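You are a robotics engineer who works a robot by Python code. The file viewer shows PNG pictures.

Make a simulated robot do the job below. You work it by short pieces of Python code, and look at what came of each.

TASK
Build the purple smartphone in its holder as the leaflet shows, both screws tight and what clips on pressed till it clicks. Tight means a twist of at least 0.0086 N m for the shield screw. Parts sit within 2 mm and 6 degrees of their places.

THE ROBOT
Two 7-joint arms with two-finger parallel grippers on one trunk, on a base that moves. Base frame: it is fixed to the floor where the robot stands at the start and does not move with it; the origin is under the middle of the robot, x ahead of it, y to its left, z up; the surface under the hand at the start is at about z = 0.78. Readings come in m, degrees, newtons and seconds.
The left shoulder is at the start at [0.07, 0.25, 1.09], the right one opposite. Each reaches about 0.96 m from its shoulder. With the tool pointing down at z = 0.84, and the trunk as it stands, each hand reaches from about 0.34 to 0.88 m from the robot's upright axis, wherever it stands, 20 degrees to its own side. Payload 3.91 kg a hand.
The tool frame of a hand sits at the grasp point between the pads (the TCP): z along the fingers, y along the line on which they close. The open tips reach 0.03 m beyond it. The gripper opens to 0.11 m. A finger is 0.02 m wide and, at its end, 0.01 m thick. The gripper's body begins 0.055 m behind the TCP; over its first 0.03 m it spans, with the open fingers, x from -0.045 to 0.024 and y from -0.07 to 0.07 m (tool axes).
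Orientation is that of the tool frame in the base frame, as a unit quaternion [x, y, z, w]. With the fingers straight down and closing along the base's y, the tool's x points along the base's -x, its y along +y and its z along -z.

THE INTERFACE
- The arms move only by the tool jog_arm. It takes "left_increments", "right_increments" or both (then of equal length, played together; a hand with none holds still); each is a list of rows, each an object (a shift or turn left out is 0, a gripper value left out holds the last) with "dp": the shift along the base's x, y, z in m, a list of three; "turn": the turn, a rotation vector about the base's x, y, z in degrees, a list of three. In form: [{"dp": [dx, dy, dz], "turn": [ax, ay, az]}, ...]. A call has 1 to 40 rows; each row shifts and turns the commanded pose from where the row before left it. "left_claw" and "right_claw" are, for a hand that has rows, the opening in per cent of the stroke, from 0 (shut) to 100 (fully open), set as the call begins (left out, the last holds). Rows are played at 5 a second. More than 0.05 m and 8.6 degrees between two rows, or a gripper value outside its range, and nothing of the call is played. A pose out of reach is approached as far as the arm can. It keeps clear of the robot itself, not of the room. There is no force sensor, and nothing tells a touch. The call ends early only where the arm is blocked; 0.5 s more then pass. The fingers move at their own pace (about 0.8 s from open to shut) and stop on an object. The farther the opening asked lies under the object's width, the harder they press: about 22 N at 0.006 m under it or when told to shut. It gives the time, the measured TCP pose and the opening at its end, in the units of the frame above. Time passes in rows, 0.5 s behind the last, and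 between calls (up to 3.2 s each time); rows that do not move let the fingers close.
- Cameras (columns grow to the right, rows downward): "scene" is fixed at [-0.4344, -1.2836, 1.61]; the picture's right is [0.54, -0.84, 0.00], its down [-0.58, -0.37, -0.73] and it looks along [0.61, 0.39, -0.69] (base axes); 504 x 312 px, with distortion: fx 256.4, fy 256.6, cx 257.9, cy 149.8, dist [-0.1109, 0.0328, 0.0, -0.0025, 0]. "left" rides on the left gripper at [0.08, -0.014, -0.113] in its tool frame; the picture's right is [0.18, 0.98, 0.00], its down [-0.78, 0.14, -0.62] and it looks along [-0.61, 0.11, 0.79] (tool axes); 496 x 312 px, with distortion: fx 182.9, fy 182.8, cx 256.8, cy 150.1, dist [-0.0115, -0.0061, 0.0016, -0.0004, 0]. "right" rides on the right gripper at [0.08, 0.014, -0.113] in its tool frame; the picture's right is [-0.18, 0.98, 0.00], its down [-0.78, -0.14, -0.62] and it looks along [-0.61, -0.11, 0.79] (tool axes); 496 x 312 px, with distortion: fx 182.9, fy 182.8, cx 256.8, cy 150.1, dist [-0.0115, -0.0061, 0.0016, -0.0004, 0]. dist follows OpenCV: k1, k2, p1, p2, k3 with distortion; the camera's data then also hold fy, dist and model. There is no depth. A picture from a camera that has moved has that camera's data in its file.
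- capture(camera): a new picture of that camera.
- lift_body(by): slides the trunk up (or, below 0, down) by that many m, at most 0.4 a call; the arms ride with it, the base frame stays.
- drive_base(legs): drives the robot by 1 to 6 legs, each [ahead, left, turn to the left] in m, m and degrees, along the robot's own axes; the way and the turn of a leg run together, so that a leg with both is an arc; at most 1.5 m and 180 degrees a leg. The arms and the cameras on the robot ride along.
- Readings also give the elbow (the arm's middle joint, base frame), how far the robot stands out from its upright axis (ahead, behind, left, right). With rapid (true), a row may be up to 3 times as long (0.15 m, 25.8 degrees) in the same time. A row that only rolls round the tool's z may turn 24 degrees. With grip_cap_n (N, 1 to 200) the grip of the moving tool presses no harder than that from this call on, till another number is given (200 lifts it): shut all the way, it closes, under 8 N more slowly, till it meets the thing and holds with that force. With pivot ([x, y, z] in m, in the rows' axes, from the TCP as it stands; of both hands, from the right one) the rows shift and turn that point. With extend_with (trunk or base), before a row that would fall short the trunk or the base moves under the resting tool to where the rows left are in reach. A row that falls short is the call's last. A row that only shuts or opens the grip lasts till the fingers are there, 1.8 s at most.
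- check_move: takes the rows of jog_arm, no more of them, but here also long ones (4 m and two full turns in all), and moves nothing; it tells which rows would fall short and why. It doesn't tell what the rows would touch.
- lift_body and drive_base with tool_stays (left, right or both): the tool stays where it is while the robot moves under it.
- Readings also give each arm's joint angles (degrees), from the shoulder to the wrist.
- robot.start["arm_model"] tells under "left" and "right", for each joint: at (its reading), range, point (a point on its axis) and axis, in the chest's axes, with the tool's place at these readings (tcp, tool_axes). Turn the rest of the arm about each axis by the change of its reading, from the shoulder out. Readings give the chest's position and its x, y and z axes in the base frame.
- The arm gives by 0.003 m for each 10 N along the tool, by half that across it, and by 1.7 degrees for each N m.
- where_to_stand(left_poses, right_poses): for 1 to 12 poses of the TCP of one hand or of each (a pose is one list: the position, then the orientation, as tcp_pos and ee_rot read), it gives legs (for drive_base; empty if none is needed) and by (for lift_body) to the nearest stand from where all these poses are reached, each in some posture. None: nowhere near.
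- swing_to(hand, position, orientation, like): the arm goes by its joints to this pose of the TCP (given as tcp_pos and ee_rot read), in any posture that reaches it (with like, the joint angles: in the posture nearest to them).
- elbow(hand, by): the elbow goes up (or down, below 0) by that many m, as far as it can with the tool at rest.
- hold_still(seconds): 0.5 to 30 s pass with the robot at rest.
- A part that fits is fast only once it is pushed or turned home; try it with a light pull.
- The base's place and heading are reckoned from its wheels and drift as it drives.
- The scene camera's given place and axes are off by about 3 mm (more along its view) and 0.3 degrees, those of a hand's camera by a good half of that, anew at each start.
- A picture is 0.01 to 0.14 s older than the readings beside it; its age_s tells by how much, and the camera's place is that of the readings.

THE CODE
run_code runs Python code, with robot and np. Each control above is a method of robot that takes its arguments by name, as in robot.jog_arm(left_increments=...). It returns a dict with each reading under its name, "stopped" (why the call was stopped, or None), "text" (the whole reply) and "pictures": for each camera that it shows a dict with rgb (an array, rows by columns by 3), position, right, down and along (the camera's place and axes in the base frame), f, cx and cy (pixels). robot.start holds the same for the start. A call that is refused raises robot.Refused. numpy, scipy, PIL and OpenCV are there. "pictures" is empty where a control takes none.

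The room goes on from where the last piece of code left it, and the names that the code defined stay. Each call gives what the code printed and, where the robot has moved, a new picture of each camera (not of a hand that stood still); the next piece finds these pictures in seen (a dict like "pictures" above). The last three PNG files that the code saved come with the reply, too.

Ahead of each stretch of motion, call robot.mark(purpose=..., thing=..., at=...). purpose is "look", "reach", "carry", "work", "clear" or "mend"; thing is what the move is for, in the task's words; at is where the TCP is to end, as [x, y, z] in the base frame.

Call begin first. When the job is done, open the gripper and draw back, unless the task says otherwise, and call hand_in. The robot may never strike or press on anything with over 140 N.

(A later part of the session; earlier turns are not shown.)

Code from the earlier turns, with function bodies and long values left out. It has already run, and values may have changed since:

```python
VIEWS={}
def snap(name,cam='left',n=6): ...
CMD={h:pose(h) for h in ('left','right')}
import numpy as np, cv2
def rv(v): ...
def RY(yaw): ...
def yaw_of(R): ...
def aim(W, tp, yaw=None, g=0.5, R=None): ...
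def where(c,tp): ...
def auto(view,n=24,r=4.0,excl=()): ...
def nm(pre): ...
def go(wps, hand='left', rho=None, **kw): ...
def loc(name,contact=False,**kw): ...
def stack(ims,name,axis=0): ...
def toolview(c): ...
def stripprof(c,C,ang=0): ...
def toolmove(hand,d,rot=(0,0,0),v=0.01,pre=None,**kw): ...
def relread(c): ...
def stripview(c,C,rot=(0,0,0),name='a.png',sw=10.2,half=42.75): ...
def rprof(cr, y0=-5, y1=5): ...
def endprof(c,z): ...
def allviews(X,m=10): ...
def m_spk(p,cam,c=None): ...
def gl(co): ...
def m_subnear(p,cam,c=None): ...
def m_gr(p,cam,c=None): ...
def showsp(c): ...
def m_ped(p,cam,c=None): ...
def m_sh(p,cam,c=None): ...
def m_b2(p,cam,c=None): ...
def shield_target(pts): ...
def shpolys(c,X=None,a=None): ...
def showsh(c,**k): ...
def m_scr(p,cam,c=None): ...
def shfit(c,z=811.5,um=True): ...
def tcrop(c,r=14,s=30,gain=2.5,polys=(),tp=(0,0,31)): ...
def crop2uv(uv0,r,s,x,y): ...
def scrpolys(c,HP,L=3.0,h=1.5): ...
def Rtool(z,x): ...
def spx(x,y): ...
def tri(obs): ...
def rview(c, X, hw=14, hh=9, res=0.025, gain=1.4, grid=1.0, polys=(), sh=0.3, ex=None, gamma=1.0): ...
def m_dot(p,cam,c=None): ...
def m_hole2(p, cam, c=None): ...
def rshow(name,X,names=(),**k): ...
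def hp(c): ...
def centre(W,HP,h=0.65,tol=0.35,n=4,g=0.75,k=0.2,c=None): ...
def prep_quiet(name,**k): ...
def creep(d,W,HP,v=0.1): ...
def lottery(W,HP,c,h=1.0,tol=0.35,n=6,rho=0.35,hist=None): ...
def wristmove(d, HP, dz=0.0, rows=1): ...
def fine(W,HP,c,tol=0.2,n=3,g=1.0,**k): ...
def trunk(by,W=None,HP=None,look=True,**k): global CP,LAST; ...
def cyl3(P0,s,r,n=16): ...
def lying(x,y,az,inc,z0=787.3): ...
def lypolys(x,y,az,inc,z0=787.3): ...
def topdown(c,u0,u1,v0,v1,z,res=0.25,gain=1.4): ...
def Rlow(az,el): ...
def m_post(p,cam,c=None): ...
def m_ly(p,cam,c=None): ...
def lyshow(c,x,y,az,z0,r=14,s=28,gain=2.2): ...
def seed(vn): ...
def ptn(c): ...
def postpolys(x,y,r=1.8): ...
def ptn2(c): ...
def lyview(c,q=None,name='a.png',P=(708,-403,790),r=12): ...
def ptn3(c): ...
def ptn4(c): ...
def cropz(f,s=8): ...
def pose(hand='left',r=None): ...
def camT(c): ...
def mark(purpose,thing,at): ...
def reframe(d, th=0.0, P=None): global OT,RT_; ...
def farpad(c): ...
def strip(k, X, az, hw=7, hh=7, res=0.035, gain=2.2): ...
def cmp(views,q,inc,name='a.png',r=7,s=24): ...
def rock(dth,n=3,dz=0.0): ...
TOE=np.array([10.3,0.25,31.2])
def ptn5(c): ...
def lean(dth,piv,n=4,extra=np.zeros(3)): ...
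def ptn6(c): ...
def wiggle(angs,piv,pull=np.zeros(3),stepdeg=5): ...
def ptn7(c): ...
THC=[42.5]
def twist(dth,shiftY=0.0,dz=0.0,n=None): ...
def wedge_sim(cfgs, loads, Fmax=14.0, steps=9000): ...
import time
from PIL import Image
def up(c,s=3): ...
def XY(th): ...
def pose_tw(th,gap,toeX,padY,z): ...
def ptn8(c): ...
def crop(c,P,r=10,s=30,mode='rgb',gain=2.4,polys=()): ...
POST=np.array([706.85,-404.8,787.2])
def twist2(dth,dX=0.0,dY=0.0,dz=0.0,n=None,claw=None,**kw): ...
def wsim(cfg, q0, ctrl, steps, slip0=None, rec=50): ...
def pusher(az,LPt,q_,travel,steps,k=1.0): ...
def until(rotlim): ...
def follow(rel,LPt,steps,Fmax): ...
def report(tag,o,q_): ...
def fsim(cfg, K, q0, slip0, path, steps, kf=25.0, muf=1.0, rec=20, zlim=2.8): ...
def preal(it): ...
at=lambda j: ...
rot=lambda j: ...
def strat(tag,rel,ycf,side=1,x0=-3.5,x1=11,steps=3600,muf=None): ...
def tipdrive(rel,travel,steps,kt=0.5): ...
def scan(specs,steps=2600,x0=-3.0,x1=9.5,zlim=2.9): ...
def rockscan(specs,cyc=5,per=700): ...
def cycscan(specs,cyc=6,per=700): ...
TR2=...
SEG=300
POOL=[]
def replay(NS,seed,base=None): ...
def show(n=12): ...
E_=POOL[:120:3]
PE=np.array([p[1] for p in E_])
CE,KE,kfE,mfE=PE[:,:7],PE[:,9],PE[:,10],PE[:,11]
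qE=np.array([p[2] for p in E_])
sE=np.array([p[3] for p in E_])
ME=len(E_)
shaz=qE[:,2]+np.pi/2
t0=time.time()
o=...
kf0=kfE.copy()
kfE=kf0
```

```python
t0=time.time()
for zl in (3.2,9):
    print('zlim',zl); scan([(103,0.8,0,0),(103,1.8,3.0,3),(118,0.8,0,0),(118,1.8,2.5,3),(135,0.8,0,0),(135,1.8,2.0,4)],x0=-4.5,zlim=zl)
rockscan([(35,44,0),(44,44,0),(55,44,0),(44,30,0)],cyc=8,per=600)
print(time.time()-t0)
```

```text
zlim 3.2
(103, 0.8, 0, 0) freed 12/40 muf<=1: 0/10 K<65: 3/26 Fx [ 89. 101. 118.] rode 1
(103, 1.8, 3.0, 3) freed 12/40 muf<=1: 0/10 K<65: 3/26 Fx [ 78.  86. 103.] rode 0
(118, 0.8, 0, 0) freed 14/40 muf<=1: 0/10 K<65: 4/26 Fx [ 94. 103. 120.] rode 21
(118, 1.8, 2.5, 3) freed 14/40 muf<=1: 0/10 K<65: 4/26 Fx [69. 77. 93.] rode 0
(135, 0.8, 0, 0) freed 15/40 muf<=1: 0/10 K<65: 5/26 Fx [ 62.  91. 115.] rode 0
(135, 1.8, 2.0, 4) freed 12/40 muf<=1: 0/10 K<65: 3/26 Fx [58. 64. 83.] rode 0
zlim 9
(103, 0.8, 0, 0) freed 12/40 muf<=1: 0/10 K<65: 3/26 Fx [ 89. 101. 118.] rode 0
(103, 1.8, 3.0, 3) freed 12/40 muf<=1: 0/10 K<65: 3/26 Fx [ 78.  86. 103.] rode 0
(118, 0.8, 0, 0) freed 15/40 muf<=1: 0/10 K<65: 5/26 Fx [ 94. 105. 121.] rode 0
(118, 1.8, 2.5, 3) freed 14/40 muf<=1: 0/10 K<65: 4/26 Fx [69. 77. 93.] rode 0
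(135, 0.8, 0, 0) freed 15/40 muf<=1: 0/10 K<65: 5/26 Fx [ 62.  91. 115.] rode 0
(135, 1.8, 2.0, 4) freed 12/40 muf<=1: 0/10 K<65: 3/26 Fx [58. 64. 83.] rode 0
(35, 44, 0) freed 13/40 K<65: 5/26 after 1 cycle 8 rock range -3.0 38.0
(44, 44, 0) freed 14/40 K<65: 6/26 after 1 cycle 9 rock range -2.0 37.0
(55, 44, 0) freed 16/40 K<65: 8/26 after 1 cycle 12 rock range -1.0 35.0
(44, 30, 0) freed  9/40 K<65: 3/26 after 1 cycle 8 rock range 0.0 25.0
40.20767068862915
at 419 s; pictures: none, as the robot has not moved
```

```python
t0=time.time(); kf0=kfE.copy(); mf0=mfE.copy()
for kk,mu_ in ((1.0,0.5),(1.0,0.75),(1.0,1.0),(0.65,1.0)):
    kfE=KE*kk; mfE=np.full(ME,mu_); print('kf/K',kk,'mu',mu_); scan([(137,0.8,0,0),(137,2.0,1.0,5),(137,2.6,1.0,5),(103,0.8,0,0),(103,2.5,2.0,4)],x0=-4.5,zlim=2.9)
kfE=kf0; mfE=mf0; print(time.time()-t0)
cr=VIEWS['cur_l']; Image.fromarray(np.clip(cv2.resize(VIEWS['fr1b']['f32'][70:200,180:480],None,fx=6,fy=6,interpolation=cv2.INTER_CUBIC)*1.6,0,255).astype(np.uint8)).save('a.png')
Image.fromarray(np.clip(cv2.resize(VIEWS['fr1r']['f32'][0:130,170:340],None,fx=9,fy=9,interpolation=cv2.INTER_CUBIC)*1.3,0,255).astype(np.uint8)).save('b.png')
```

```text
kf/K 1.0 mu 0.5
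(137, 0.8, 0, 0) freed 32/40 muf<=1: 32/40 K<65: 19/26 Fx [ 76.  98. 123.] rode 0
(137, 2.0, 1.0, 5) freed 11/40 muf<=1: 11/40 K<65: 3/26 Fx [62. 73. 96.] rode 0
(137, 2.6, 1.0, 5) freed 10/40 muf<=1: 10/40 K<65: 2/26 Fx [56. 63. 81.] rode 0
(103, 0.8, 0, 0) freed 36/40 muf<=1: 36/40 K<65: 22/26 Fx [105. 122. 144.] rode 0
(103, 2.5, 2.0, 4) freed 13/40 muf<=1: 13/40 K<65: 5/26 Fx [ 78.  89. 103.] rode 0
kf/K 1.0 mu 0.75
(137, 0.8, 0, 0) freed 40/40 muf<=1: 40/40 K<65: 26/26 Fx [ 79. 105. 140.] rode 0
(137, 2.0, 1.0, 5) freed 29/40 muf<=1: 29/40 K<65: 16/26 Fx [ 63.  84. 105.] rode 0
(137, 2.6, 1.0, 5) freed 14/40 muf<=1: 14/40 K<65: 5/26 Fx [61. 70. 85.] rode 0
(103, 0.8, 0, 0) freed 40/40 muf<=1: 40/40 K<65: 26/26 Fx [108. 128. 151.] rode 0
(103, 2.5, 2.0, 4) freed 33/40 muf<=1: 33/40 K<65: 20/26 Fx [ 85.  98. 115.] rode 0
kf/K 1.0 mu 1.0
(137, 0.8, 0, 0) freed 40/40 muf<=1: 40/40 K<65: 26/26 Fx [ 79. 105. 141.] rode 0
(137, 2.0, 1.0, 5) freed 38/40 muf<=1: 38/40 K<65: 24/26 Fx [ 63.  94. 107.] rode 0
(137, 2.6, 1.0, 5) freed 30/40 muf<=1: 30/40 K<65: 16/26 Fx [61. 80. 92.] rode 0
(103, 0.8, 0, 0) freed 40/40 muf<=1: 40/40 K<65: 26/26 Fx [109. 131. 154.] rode 0
(103, 2.5, 2.0, 4) freed 40/40 muf<=1: 40/40 K<65: 26/26 Fx [ 90. 103. 117.] rode 0
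kf/K 0.65 mu 1.0
(137, 0.8, 0, 0) freed 27/40 muf<=1: 27/40 K<65: 14/26 Fx [ 64. 116. 139.] rode 4
(137, 2.0, 1.0, 5) freed 17/40 muf<=1: 17/40 K<65: 5/26 Fx [ 61.  85. 101.] rode 0
(137, 2.6, 1.0, 5) freed 12/40 muf<=1: 12/40 K<65: 2/26 Fx [49. 59. 72.] rode 0
(103, 0.8, 0, 0) freed 18/40 muf<=1: 18/40 K<65: 6/26 Fx [108. 131. 153.] rode 20
(103, 2.5, 2.0, 4) freed 24/40 muf<=1: 24/40 K<65: 11/26 Fx [ 89. 102. 113.] rode 0
43.16216206550598
at 419 s; pictures: a.png, b.png
```

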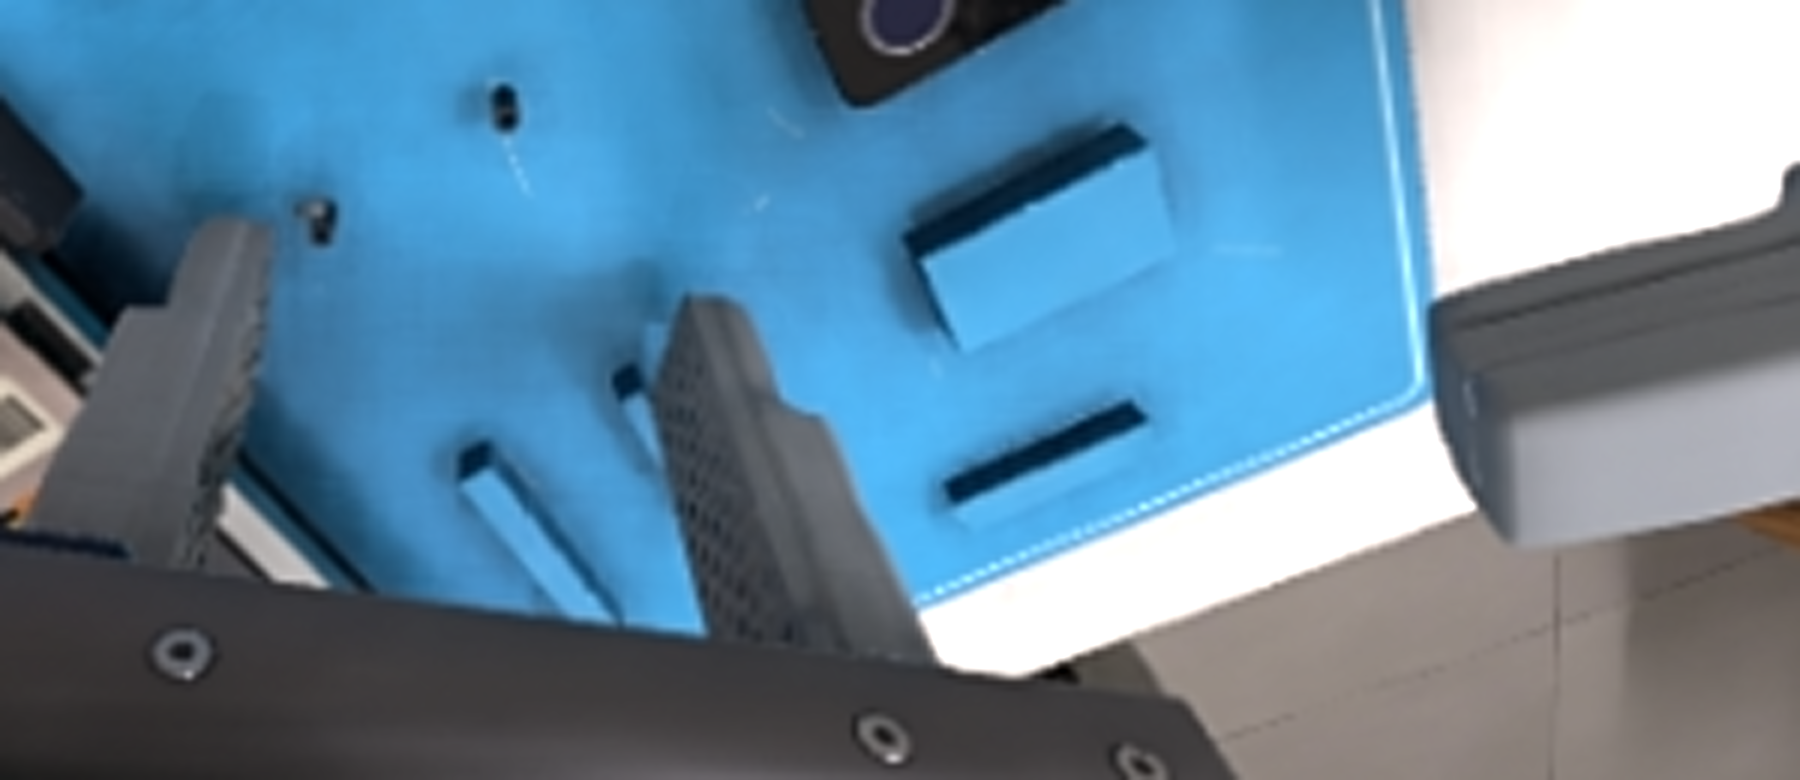

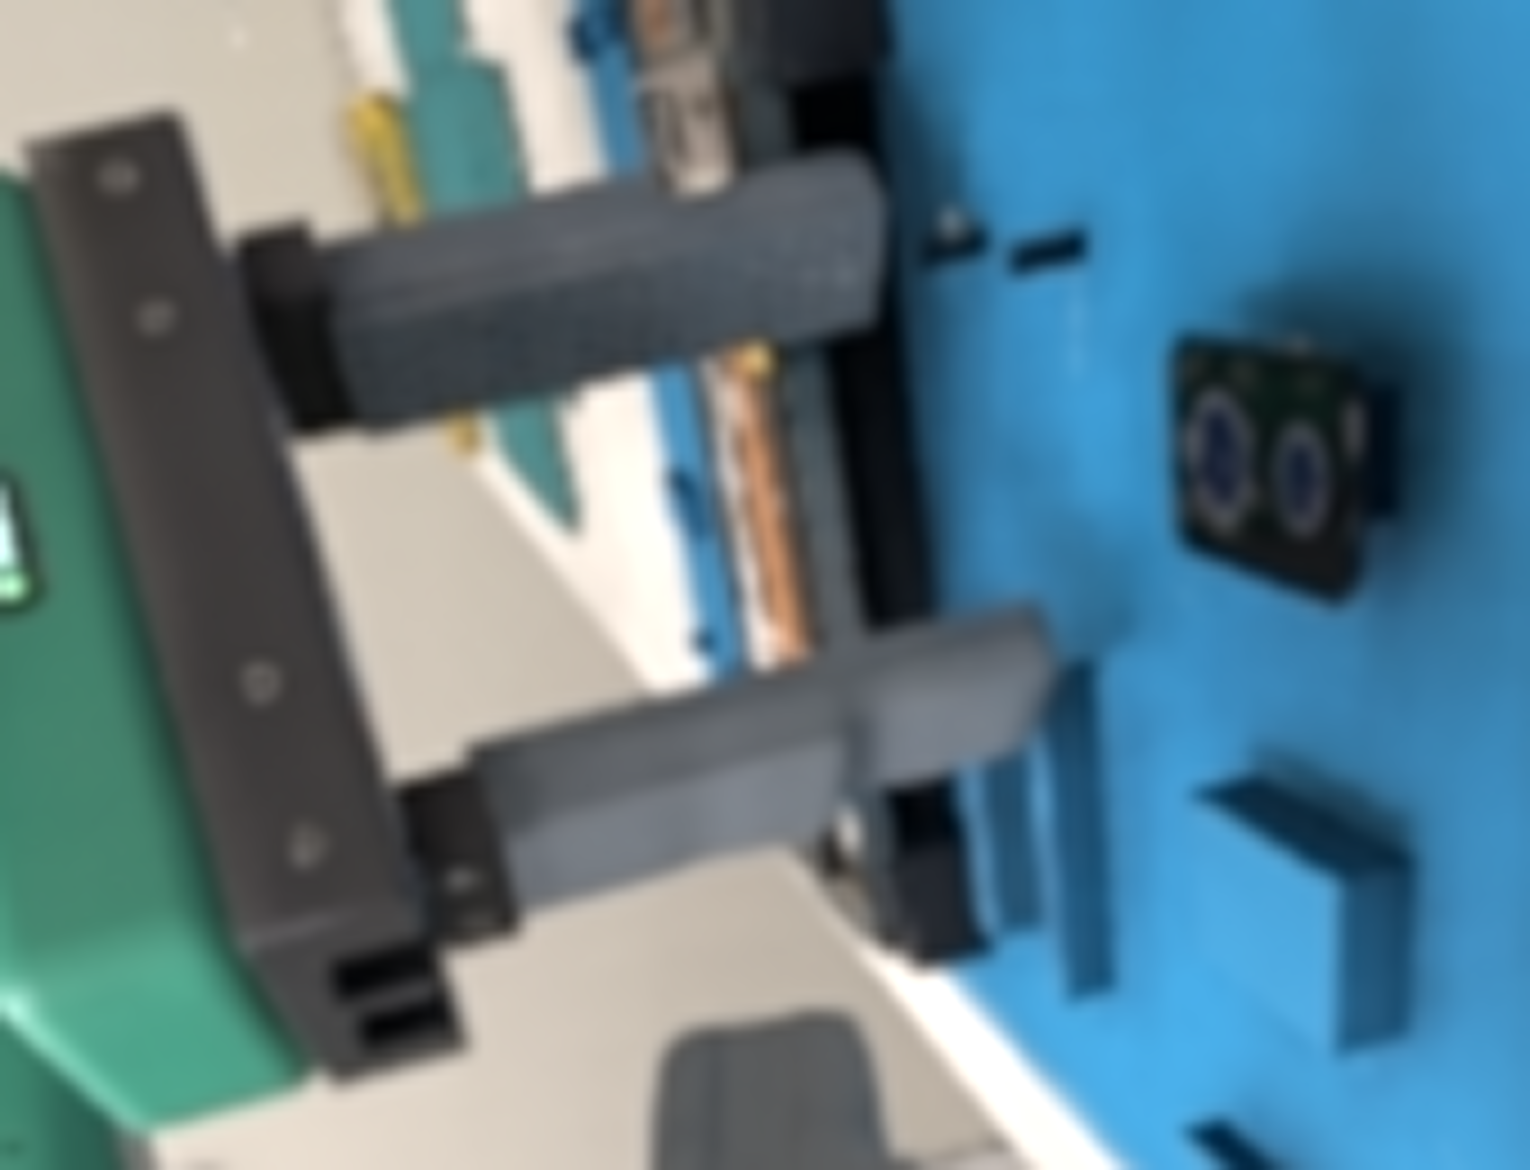

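```python
FT=10.6; BLKV=-376.7
def pose_oc(th,gap,toeX,outY,z):
    X,Y=XY(th); R=RY(th+180); W=POST+toeX*X+(outY+FT+gap/2)*Y; W[2]=z
    return (W-R@np.array(TOE,float))*1e-3,R
def ptn9(c):
    R=c['R']; X=R[:,0]*[1,1,0]; X/=np.linalg.norm(X); Y=np.array([-X[1],X[0],0]); g=c['gap']*500
    a=where(c,[9.4,0.25+g+FT,31.2]); b=where(c,[-9.4,0.25-g-FT,31.2]); b2=where(c,[-10.3,0.25-g-4.5,31.2]); e=a-POST
    print('theta %.2f | hard toe X %.2f  outer Y %.2f z %.2f | B corner u %.1f, clear of block %.2f (pad edge %.2f) z %.2f'%(np.degrees(np.arctan2(X[1],X[0])),e@X,e@Y,a[2],b[0],BLKV-b[1],BLKV-b2[1],b[2]),'gap',c['gap'],'tz',R[:,2].round(4)[:2],'off',c['off'].round(1),'q7',c['q'][6])
pc,Rc=pose_oc(-80,15.0,-2.1,1.6,802.5); R1=rv([0,0,-6])@Rc; p1=pc
p0,R0=CMD['left']
wl=[(0.55*p0+0.45*p1+[0,-0.004,0.008],rv([0,0,-19])@R0),(p1,R1)]
go(wl,check=True); print(p1*1e3,yaw_of(R1))
mark('mend','screw jammed in its post',p1)
go(wl,claw=13.6,rho=0.5,quiet=True,vmax=0.012)
c=loc('oc1',search=0.004); ptn9(c)
auto('oc1',excl=('batt','flex','spk','shield'))
c2=snap('oc1b',n=24)
for k in ('position','right','down','along','p','R'): c2[k]=c[k]
stack([topdown(c2,690,765,-420,-360,800,res=0.09,gain=2.4),topdown(c2,690,765,-420,-360,786.8,res=0.09,gain=2.4)],'b.png',axis=1)
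QS=dict(x=POST[0]+1.5*0.839+1.15*0.545,y=POST[1]-1.5*0.545+1.15*0.839,az=57)
lyview(c2,QS,P=(709,-403,790),r=12)
```

```text
7 every row is in reach
[ 724.34367727 -389.12410272  833.7       ] 94.0
pose [ 725.8  -389.43  834.96] sd [0.15 0.1  0.19] n 8 rms px 0.36 d_read [ 1.32 -0.79 -0.63  0.02  0.01  0.15] bad [('ped1', [0.8, -0.8])]
  act-cmd [ 1.46 -0.31  1.26] deg [-0.31 -0.17  0.09] yaw 94.09 tool z [ 0.0029 -0.0055 -1.    ] TIP [ 725.89 -389.59  804.96]
  off-mean [ 1.55 -0.04  0.52]
theta -85.91 | hard toe X -4.40  outer Y 1.78 z 803.77 | B corner u 743.0, clear of block 2.26 (pad edge 1.79) z 803.75 gap 0.0149 tz [ 0.0029 -0.0055] off [ 1.6 -0.   0.5] q7 -10.4
auto {'phone': 4, 'cover': 3, 'shped': 2, 'fped': 5, 'deco': 2}
at 421 s; pictures: scene, left, b.png, a.png
```

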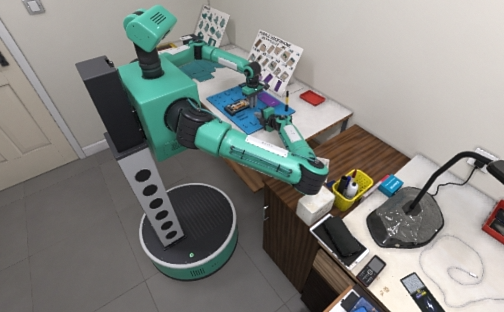

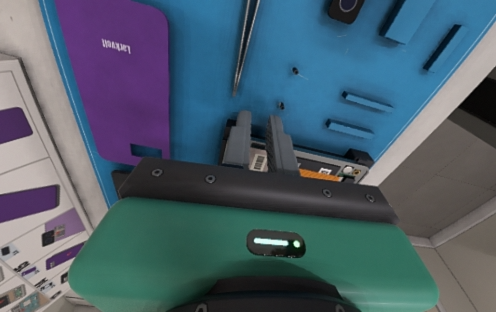

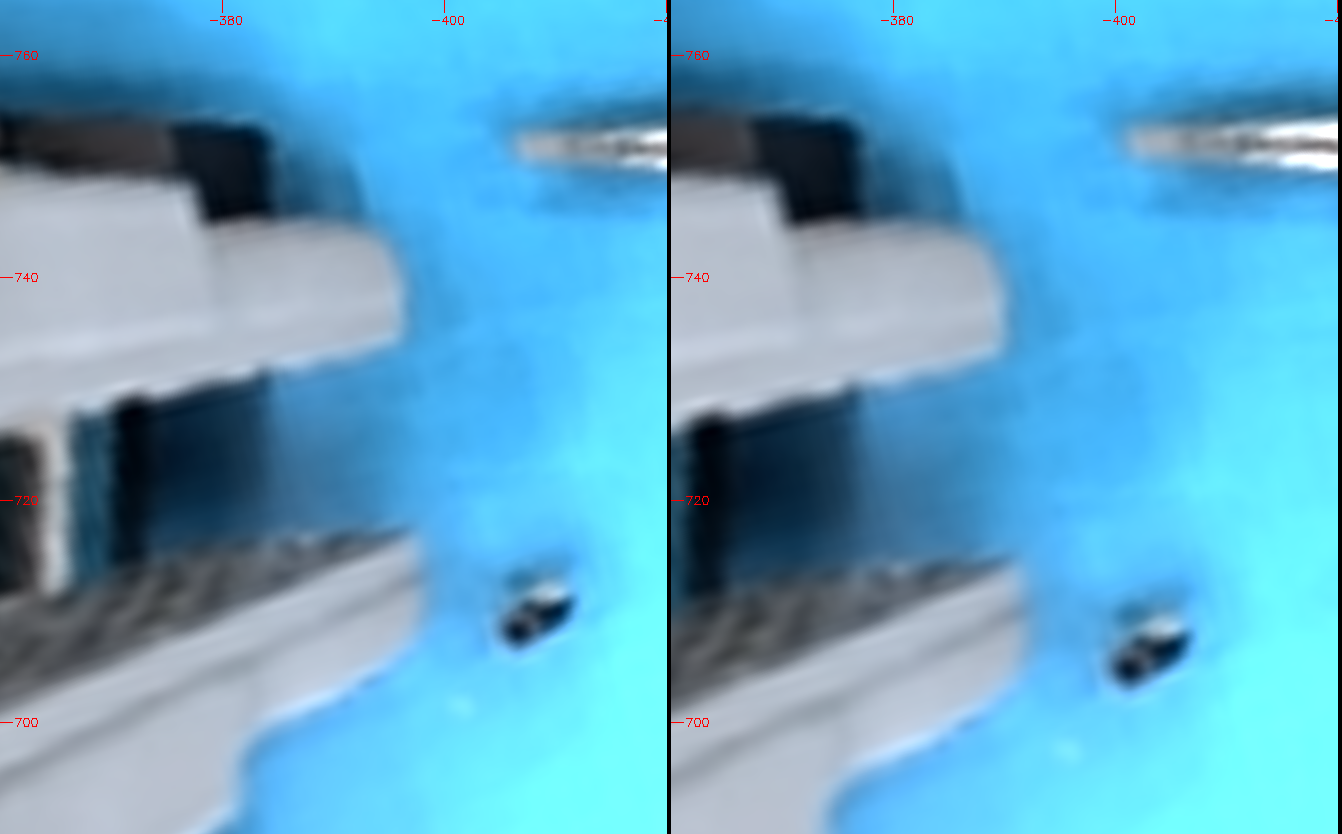

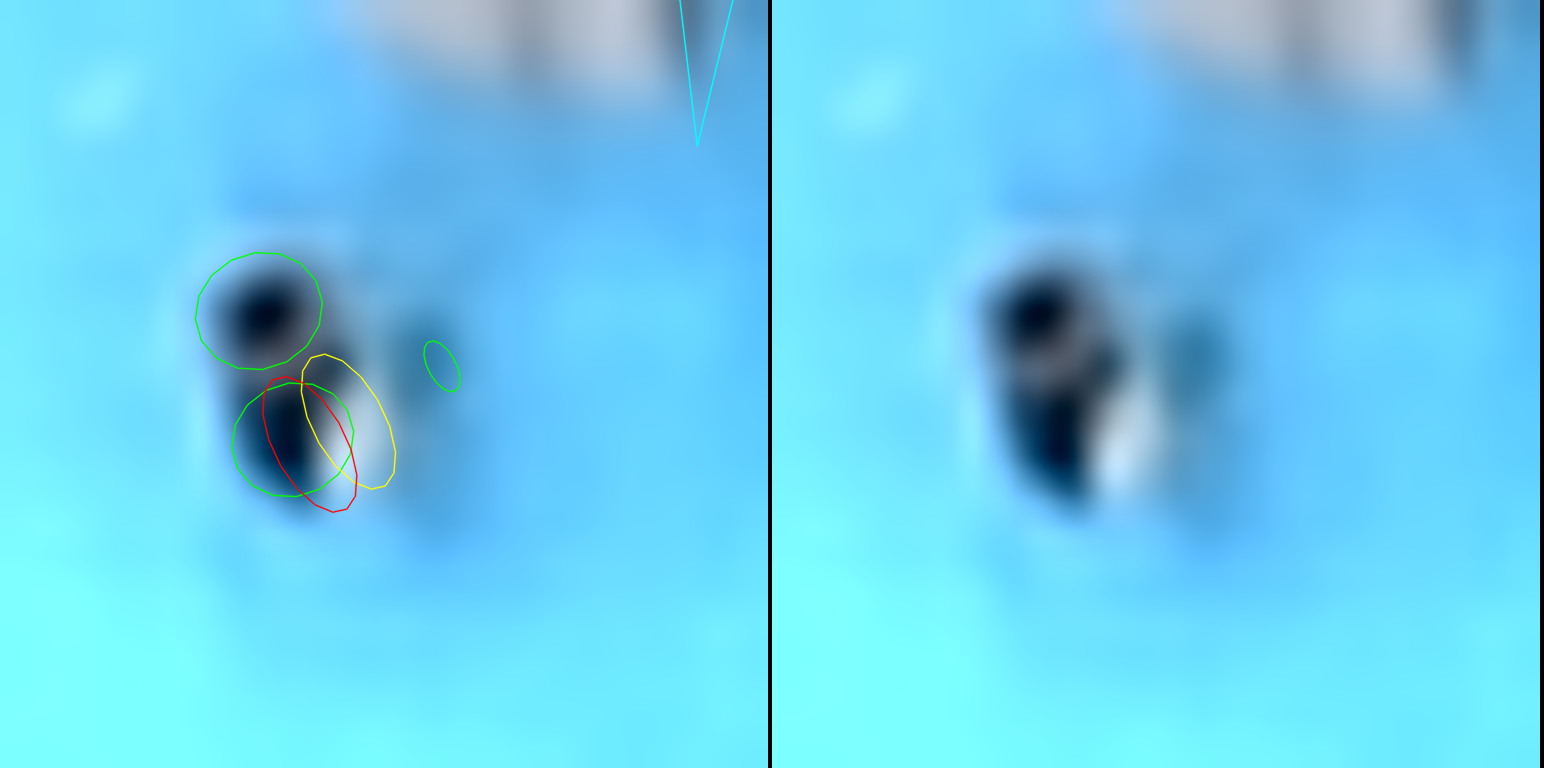

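```python
BLKV=-376.85
p,R=pose_oc(-86.6,14.9,-3.8,0.4,788.0)
W=p*1e3+R@np.array(TOE,float)
p,Rr=aim(W,TOE,R=R); p0=CMD['left'][0]
mark('mend','screw jammed in its post',p)
go([(p+[0,0,0.015],Rr,0.004),(p+[0,0,0.004],Rr,0.006),(p,Rr,0.004)],rho=0.4,quiet=True)
c=loc('oc2'); ptn9(c)
QS['az']=60
lyview(c,QS,P=(709,-402,790),r=12)
```

```text
pose [ 723.49 -389.44  819.38] sd [0.11 0.06 0.11] n 15 rms px 0.27 d_read [ 1.26 -0.95 -0.29  0.04  0.01  0.15] bad [('ped1', [0.3, -0.8])]
  act-cmd [-1.08  0.09  0.21] deg [-0.1  -0.04 -0.08] yaw 93.66 tool z [ 0.0021 -0.0045 -1.    ] TIP [ 723.55 -389.58  789.38]
  off-mean [-0.48  0.05  0.41]
theta -86.34 | hard toe X -4.72  outer Y -0.66 z 788.19 | B corner u 740.7, clear of block 2.22 (pad edge 1.71) z 788.17 gap 0.0149 tz [ 0.0021 -0.0045] off [-0.5  0.1  0.4] q7 -10.7
at 422 s; pictures: scene, left, a.png
```

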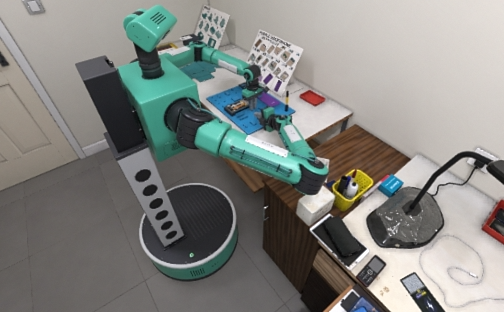

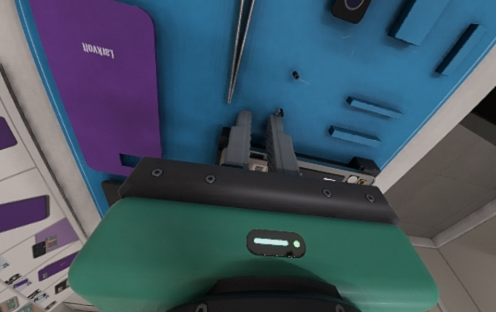

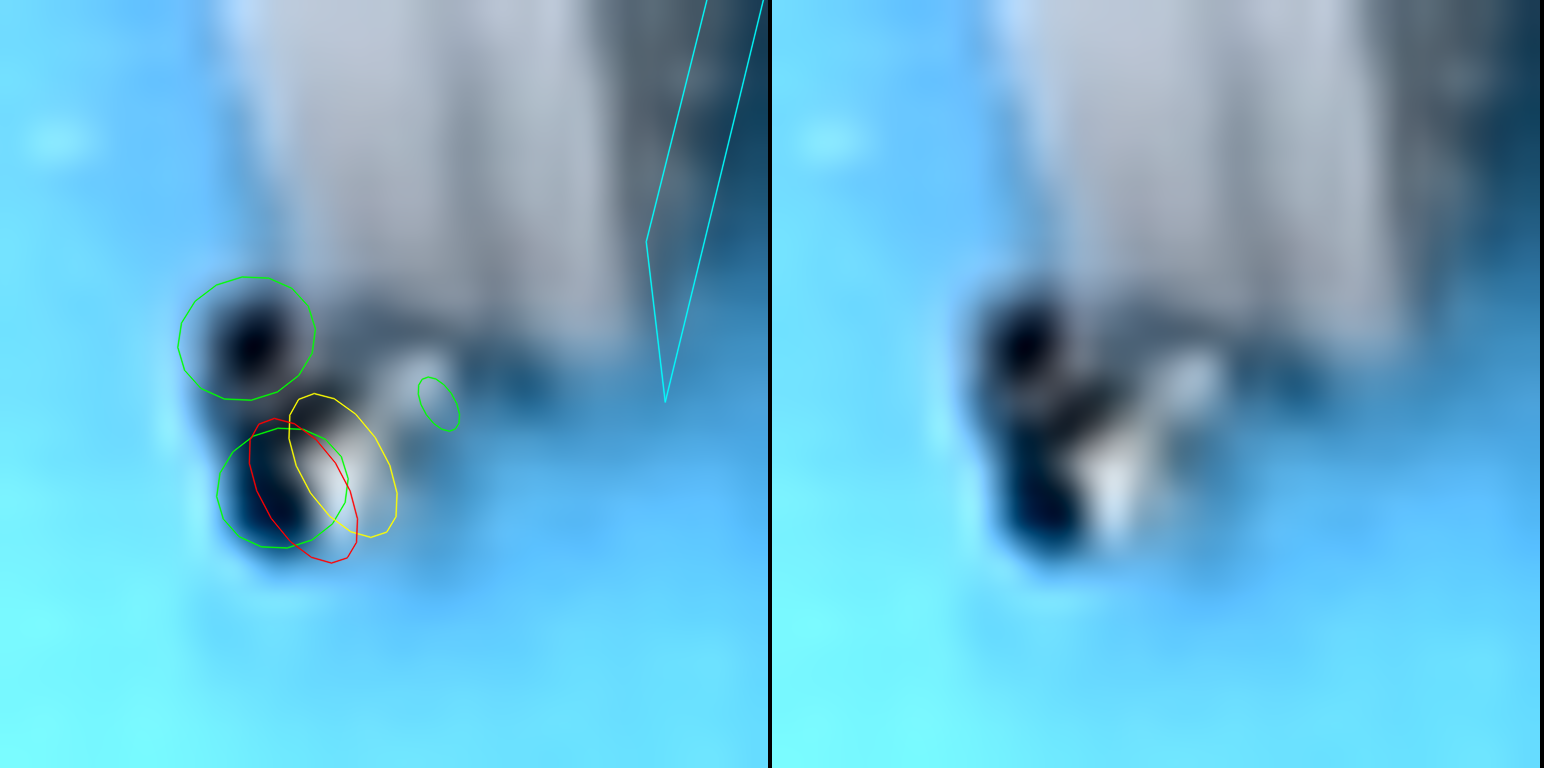

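```python
X_=c['Rt'][:,0]; THC[0]=float(np.degrees(np.arctan2(X_[1],X_[0])))
def twist3(dth,dX=0.0,dY=0.0,dz=0.0,n=None,claw=None,**kw):
    p0,R0=CMD['left']; X=R0[:,0]*[1,1,0]; Y=np.array([-X[1],X[0],0]); n=n or max(1,int(np.ceil(abs(dth)/1.5))); wps=[]
    pz=p0+[0,0,dz*1e-3]
    if dz: wps.append((pz,R0))
    for k in range(1,n+1): wps.append((pz+(X*dX+Y*dY)*1e-3*k/n,rv([0,0,dth*k/n])@R0))
    go(wps,quiet=True,claw=claw,**kw); THC[0]+=dth
    c=prep_quiet(nm('oc'),contact=True,search=0.004); ptn9(c)
    X=c['R'][:,0]; th=np.degrees(np.arctan2(X[1],X[0])); Xr=c['Rt'][:,0]; thr=np.degrees(np.arctan2(Xr[1],Xr[0]))
    o=c['off']; Xh,Yh=XY(th); arm=c['gap']*1e3+4.5+6.5
    print('commanded %.1f  reading %.2f  vs mat %.2f  -> held back %.2f deg ~ %.0f N (arm %.0f) / %.0f N (arm %.0f)'%(THC[0],thr,th,THC[0]-thr,(THC[0]-thr)/1.7/arm*1e3,arm,(THC[0]-thr)/1.7/(arm+6)*1e3,arm+6),'lag X %.1f Y %.1f z %.1f'%(o@Xh,o@Yh,o[2]),'dread',((c['p']-c['tcp'])*1e3).round(1))
    return c
c=twist3(6.5,dz=-2.0)
lyview(c,QS,P=(709,-402,790),r=12)
```

```text
theta -79.87 | hard toe X -2.51  outer Y 2.05 z 787.37 | B corner u 740.8, clear of block 0.25 (pad edge 0.43) z 787.30 gap 0.015 tz [ 0.     -0.0027] off [1.  0.1 1.6] q7 -4.4
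commanded -80.0  reading -80.15  vs mat -79.87  -> held back 0.15 deg ~ 3 N (arm 26) / 3 N (arm 32) lag X 0.1 Y 1.0 z 1.6 dread [ 1.7 -2.1  0.9]
at 423 s; pictures: scene, left, a.png
```

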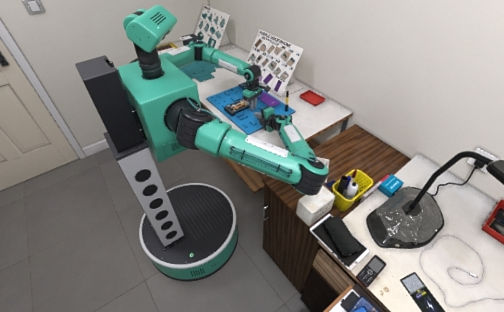

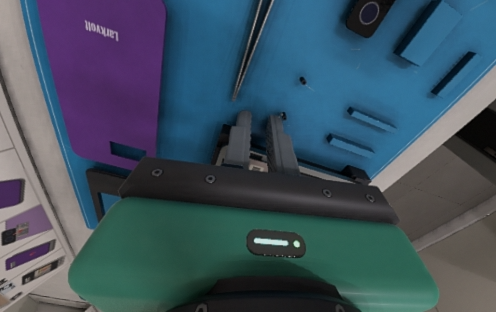

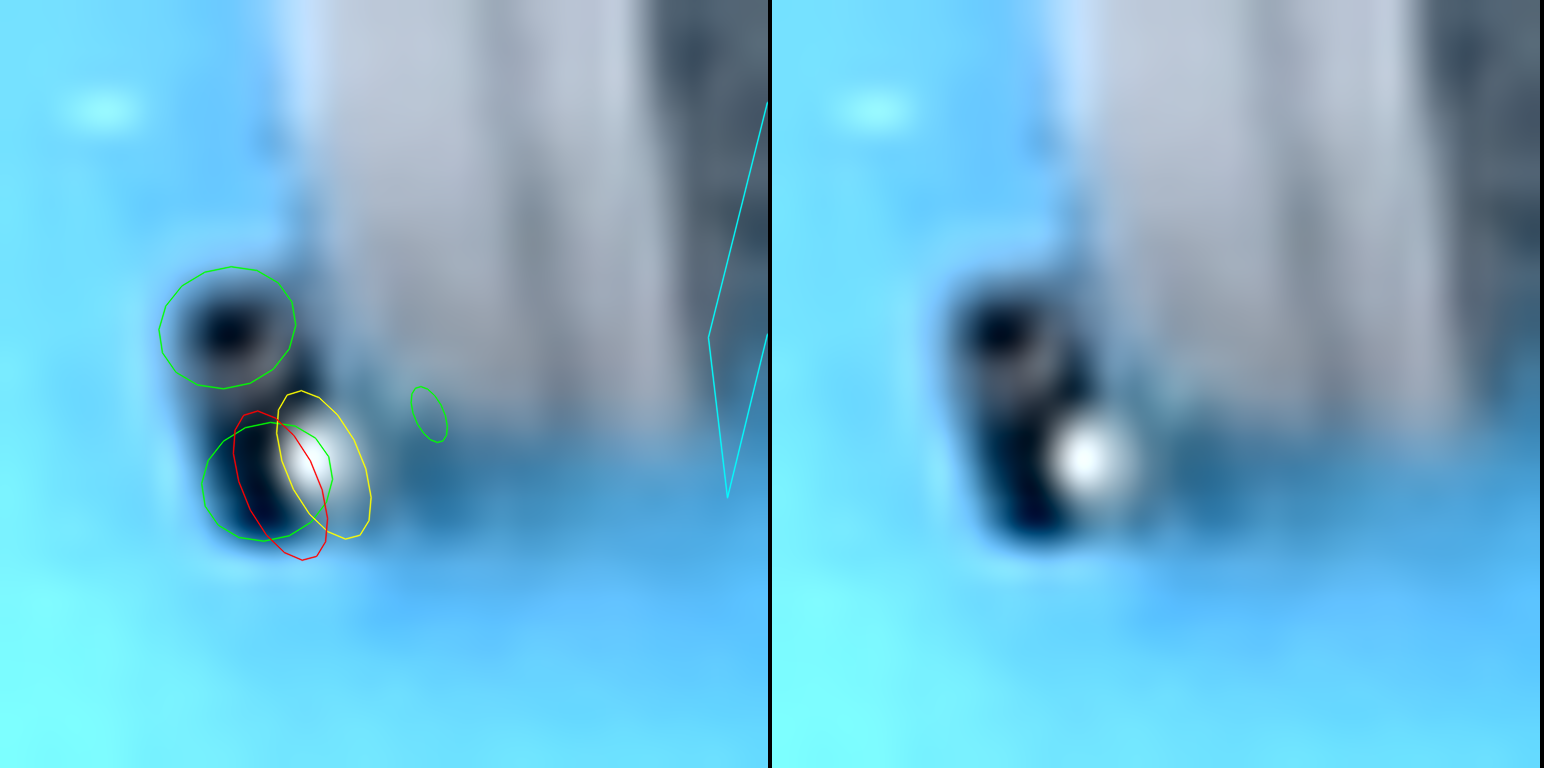

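```python
c=twist3(2.5,dX=0.3,dz=-0.6,claw=16.4)
lyview(c,QS,P=(709,-402,790),r=12)
```

```text
theta -77.75 | hard toe X -0.98  outer Y 0.44 z 787.17 | B corner u 741.6, clear of block 0.17 (pad edge 0.58) z 787.19 gap 0.0182 tz [-0.0001  0.0008] off [ 0.7 -0.5  2. ] q7 -2.3
commanded -77.5  reading -77.88  vs mat -77.75  -> held back 0.37 deg ~ 7 N (arm 29) / 6 N (arm 35) lag X 0.7 Y 0.5 z 2.0 dread [ 1.1 -0.3  1.5]
at 425 s; pictures: scene, a.png
```

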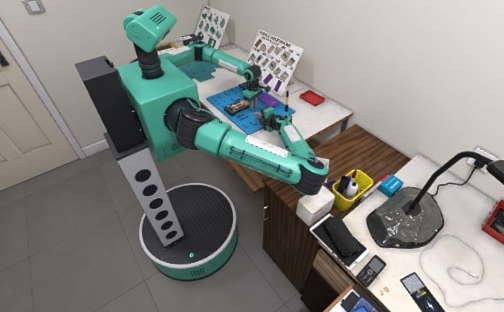

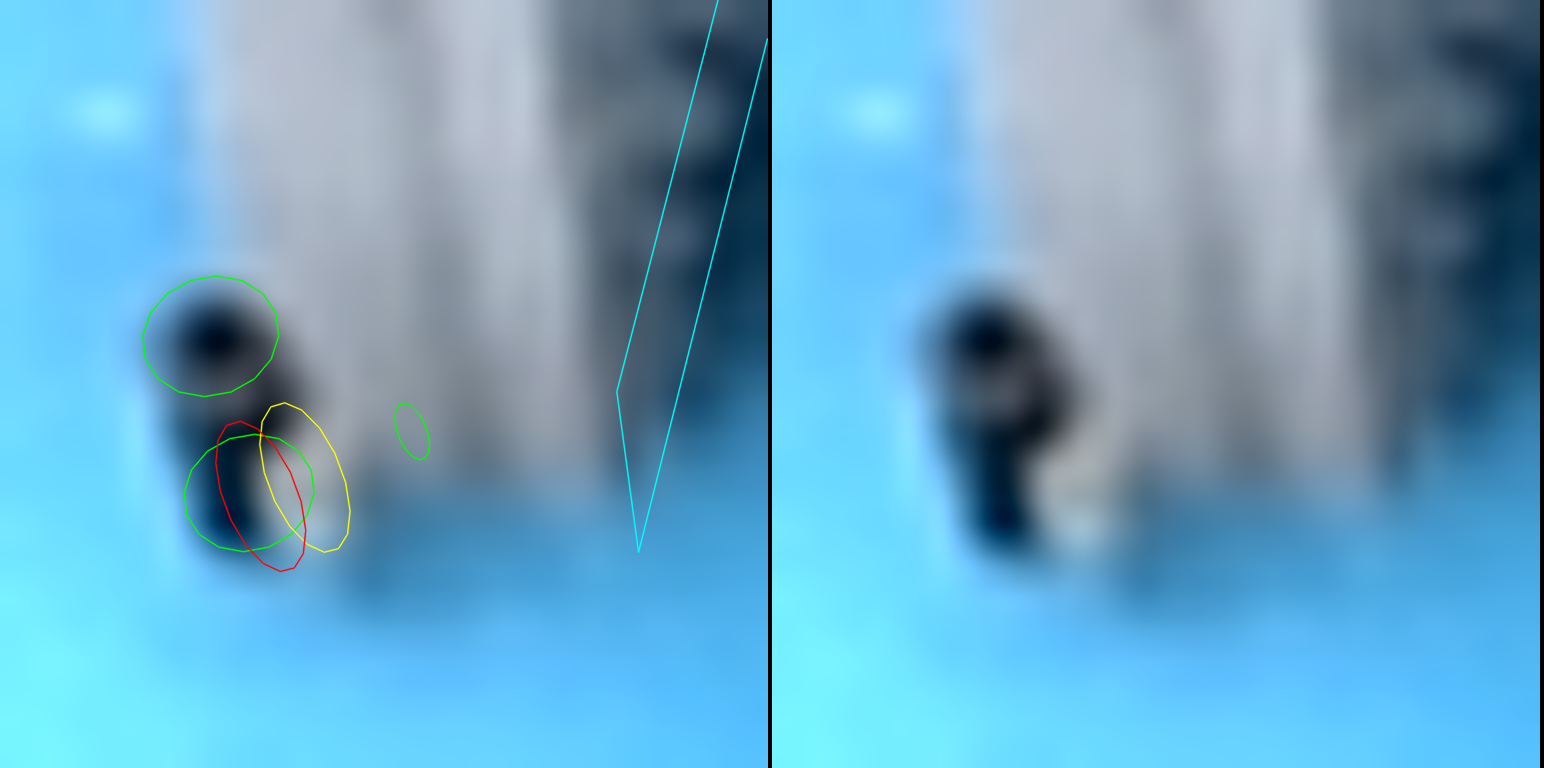

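```python
c=twist3(1.6,dX=0.3)
lyview(c,QS,P=(709,-402,790),r=12)
cr=snap(nm('rr'),'right',n=20)
stack([rview(cr,(709,-403,791),hw=16,hh=10,res=0.025,ex=[1,0,0],gain=2.0)],'b.png',axis=1)
```

```text
theta -77.22 | hard toe X -0.75  outer Y 0.73 z 787.37 | B corner u 741.4, clear of block 0.07 (pad edge 0.54) z 787.35 gap 0.0179 tz [-0.0022  0.0018] off [ 0.7 -0.3  2.2] q7 -1.7
commanded -75.9  reading -77.39  vs mat -77.22  -> held back 1.49 deg ~ 30 N (arm 29) / 25 N (arm 35) lag X 0.5 Y 0.6 z 2.2 dread [ 1.1 -0.2  1.7]
at 425 s; pictures: scene, a.png, b.png
```

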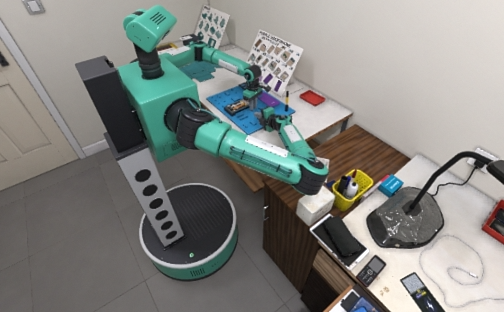

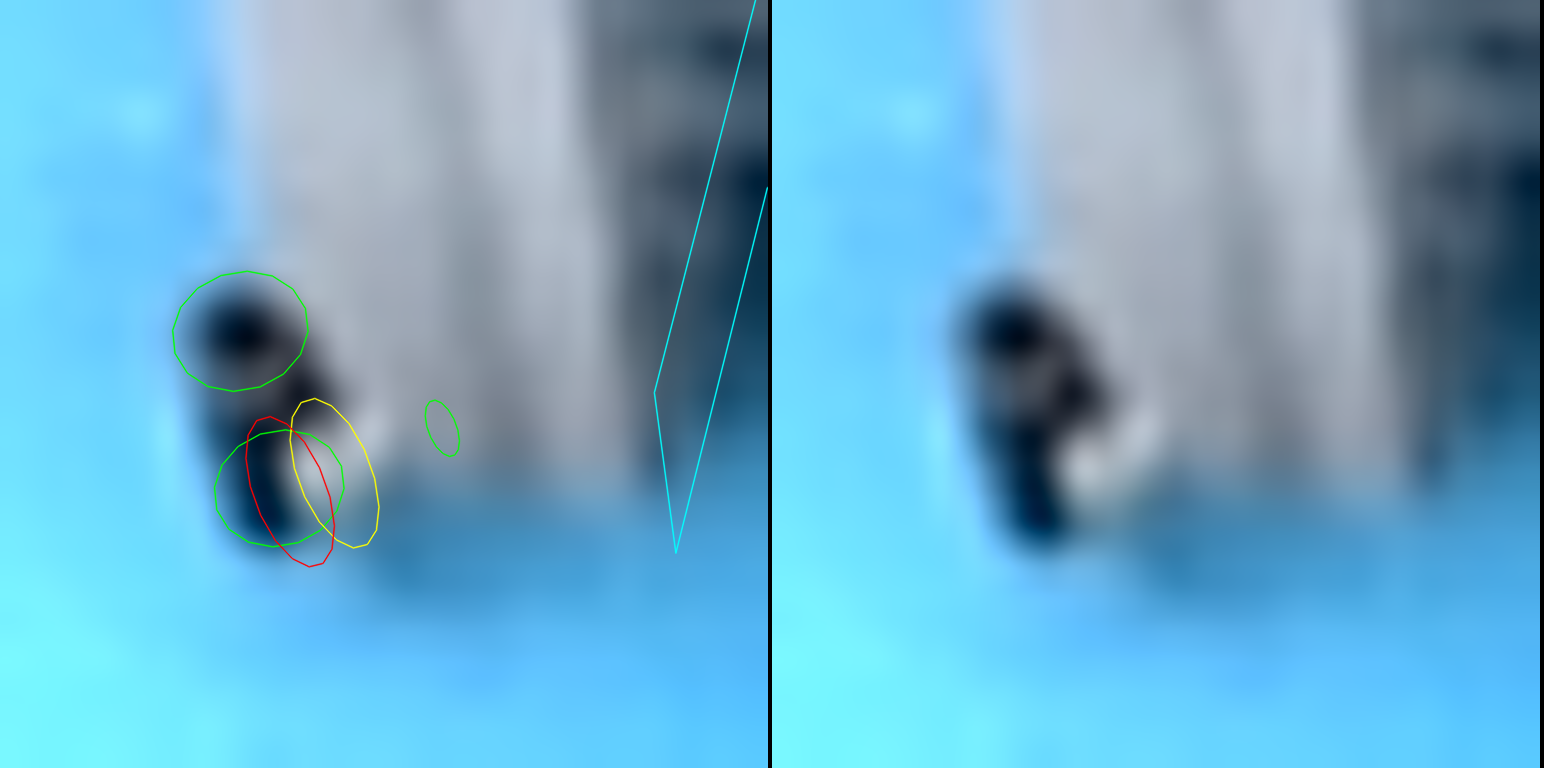

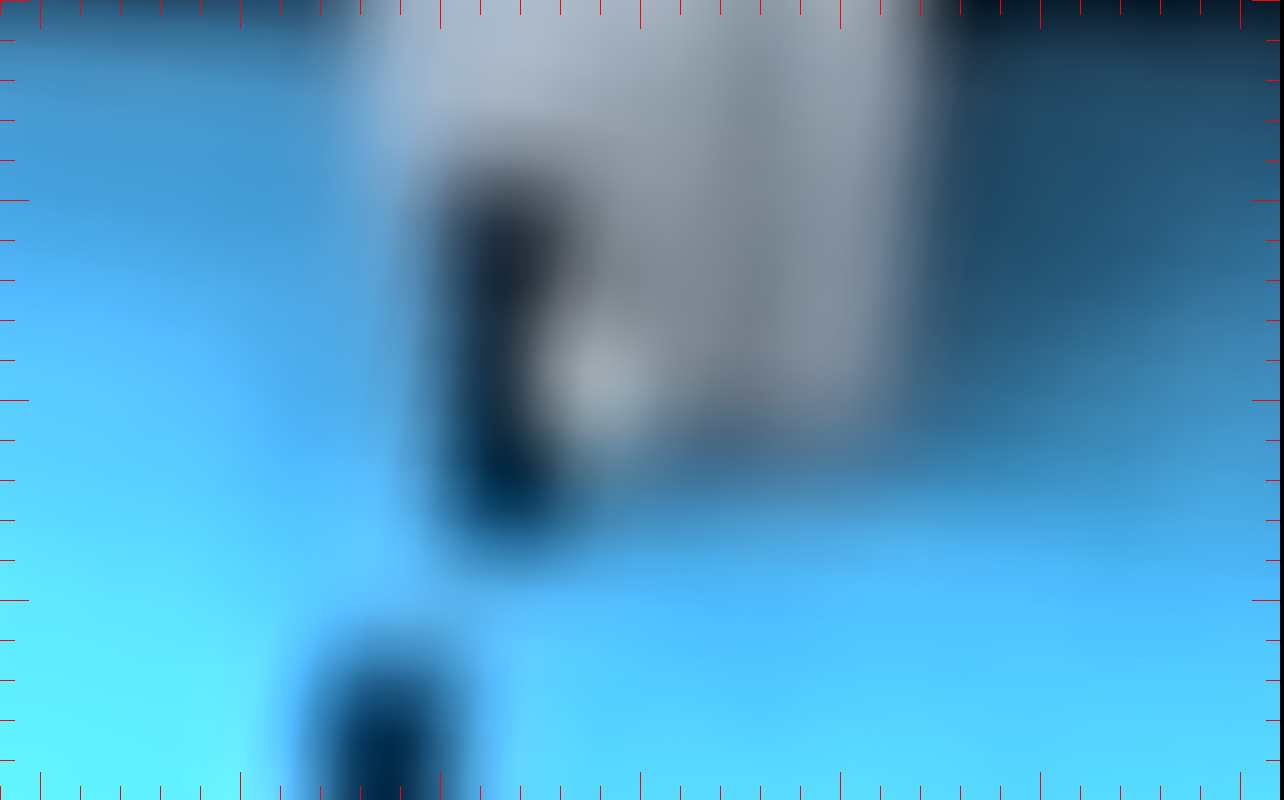

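```python
c=twist3(1.4,dX=0.2)
lyview(c,QS,P=(709,-402,790),r=12)
```

```text
theta -76.84 | hard toe X -0.61  outer Y 0.72 z 787.35 | B corner u 741.4, clear of block -0.06 (pad edge 0.45) z 787.34 gap 0.0181 tz [-0.0027  0.0028] off [ 0.7 -0.1  2.2] q7 -1.3
commanded -74.5  reading -76.98  vs mat -76.84  -> held back 2.48 deg ~ 50 N (arm 29) / 42 N (arm 35) lag X 0.3 Y 0.7 z 2.2 dread [ 1.1 -0.3  1.6]
at 426 s; pictures: scene, a.png
```

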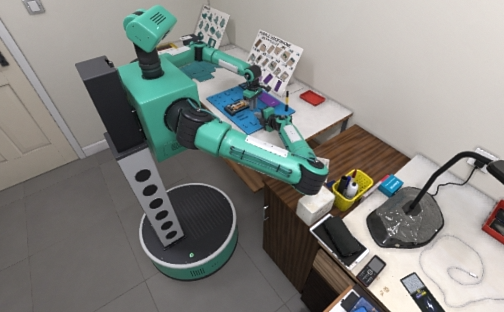

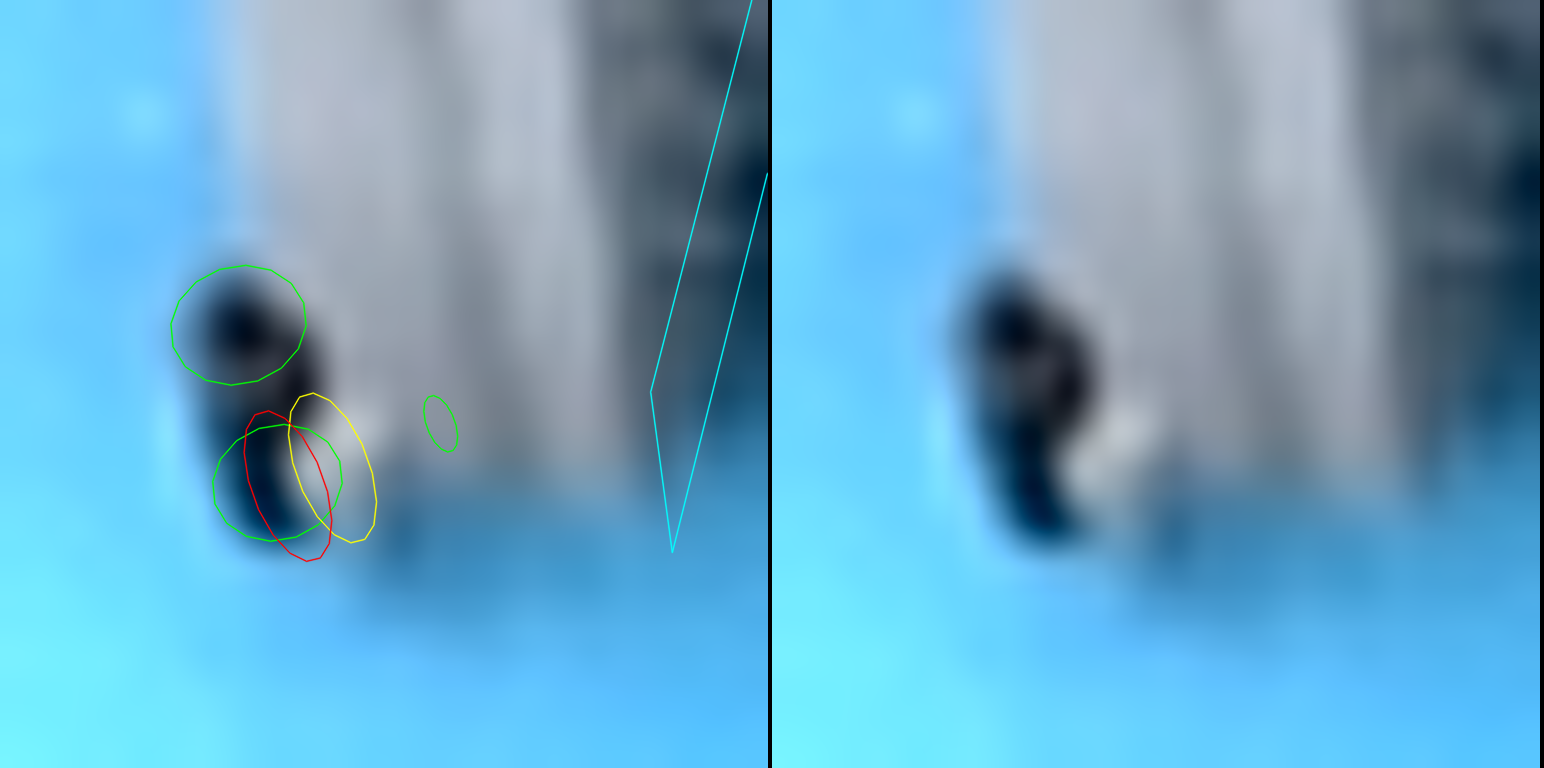

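```python
mark('mend','screw jammed in its post',CMD['left'][0])
c=twist3(-10.0,dX=-0.8,dz=3.4,n=3)
lyview(c,QS,P=(709,-402,790),r=12)
```

```text
theta -84.09 | hard toe X -4.63  outer Y -1.15 z 788.96 | B corner u 742.4, clear of block 0.72 (pad edge 0.45) z 788.92 gap 0.0181 tz [-0.0011  0.0001] off [0.2 0.6 0.4] q7 -8.5
commanded -84.5  reading -84.30  vs mat -84.09  -> held back -0.20 deg ~ -4 N (arm 29) / -3 N (arm 35) lag X -0.6 Y 0.3 z 0.4 dread [ 1.5 -1.1  0.3]
at 427 s; pictures: scene, left, a.png
```

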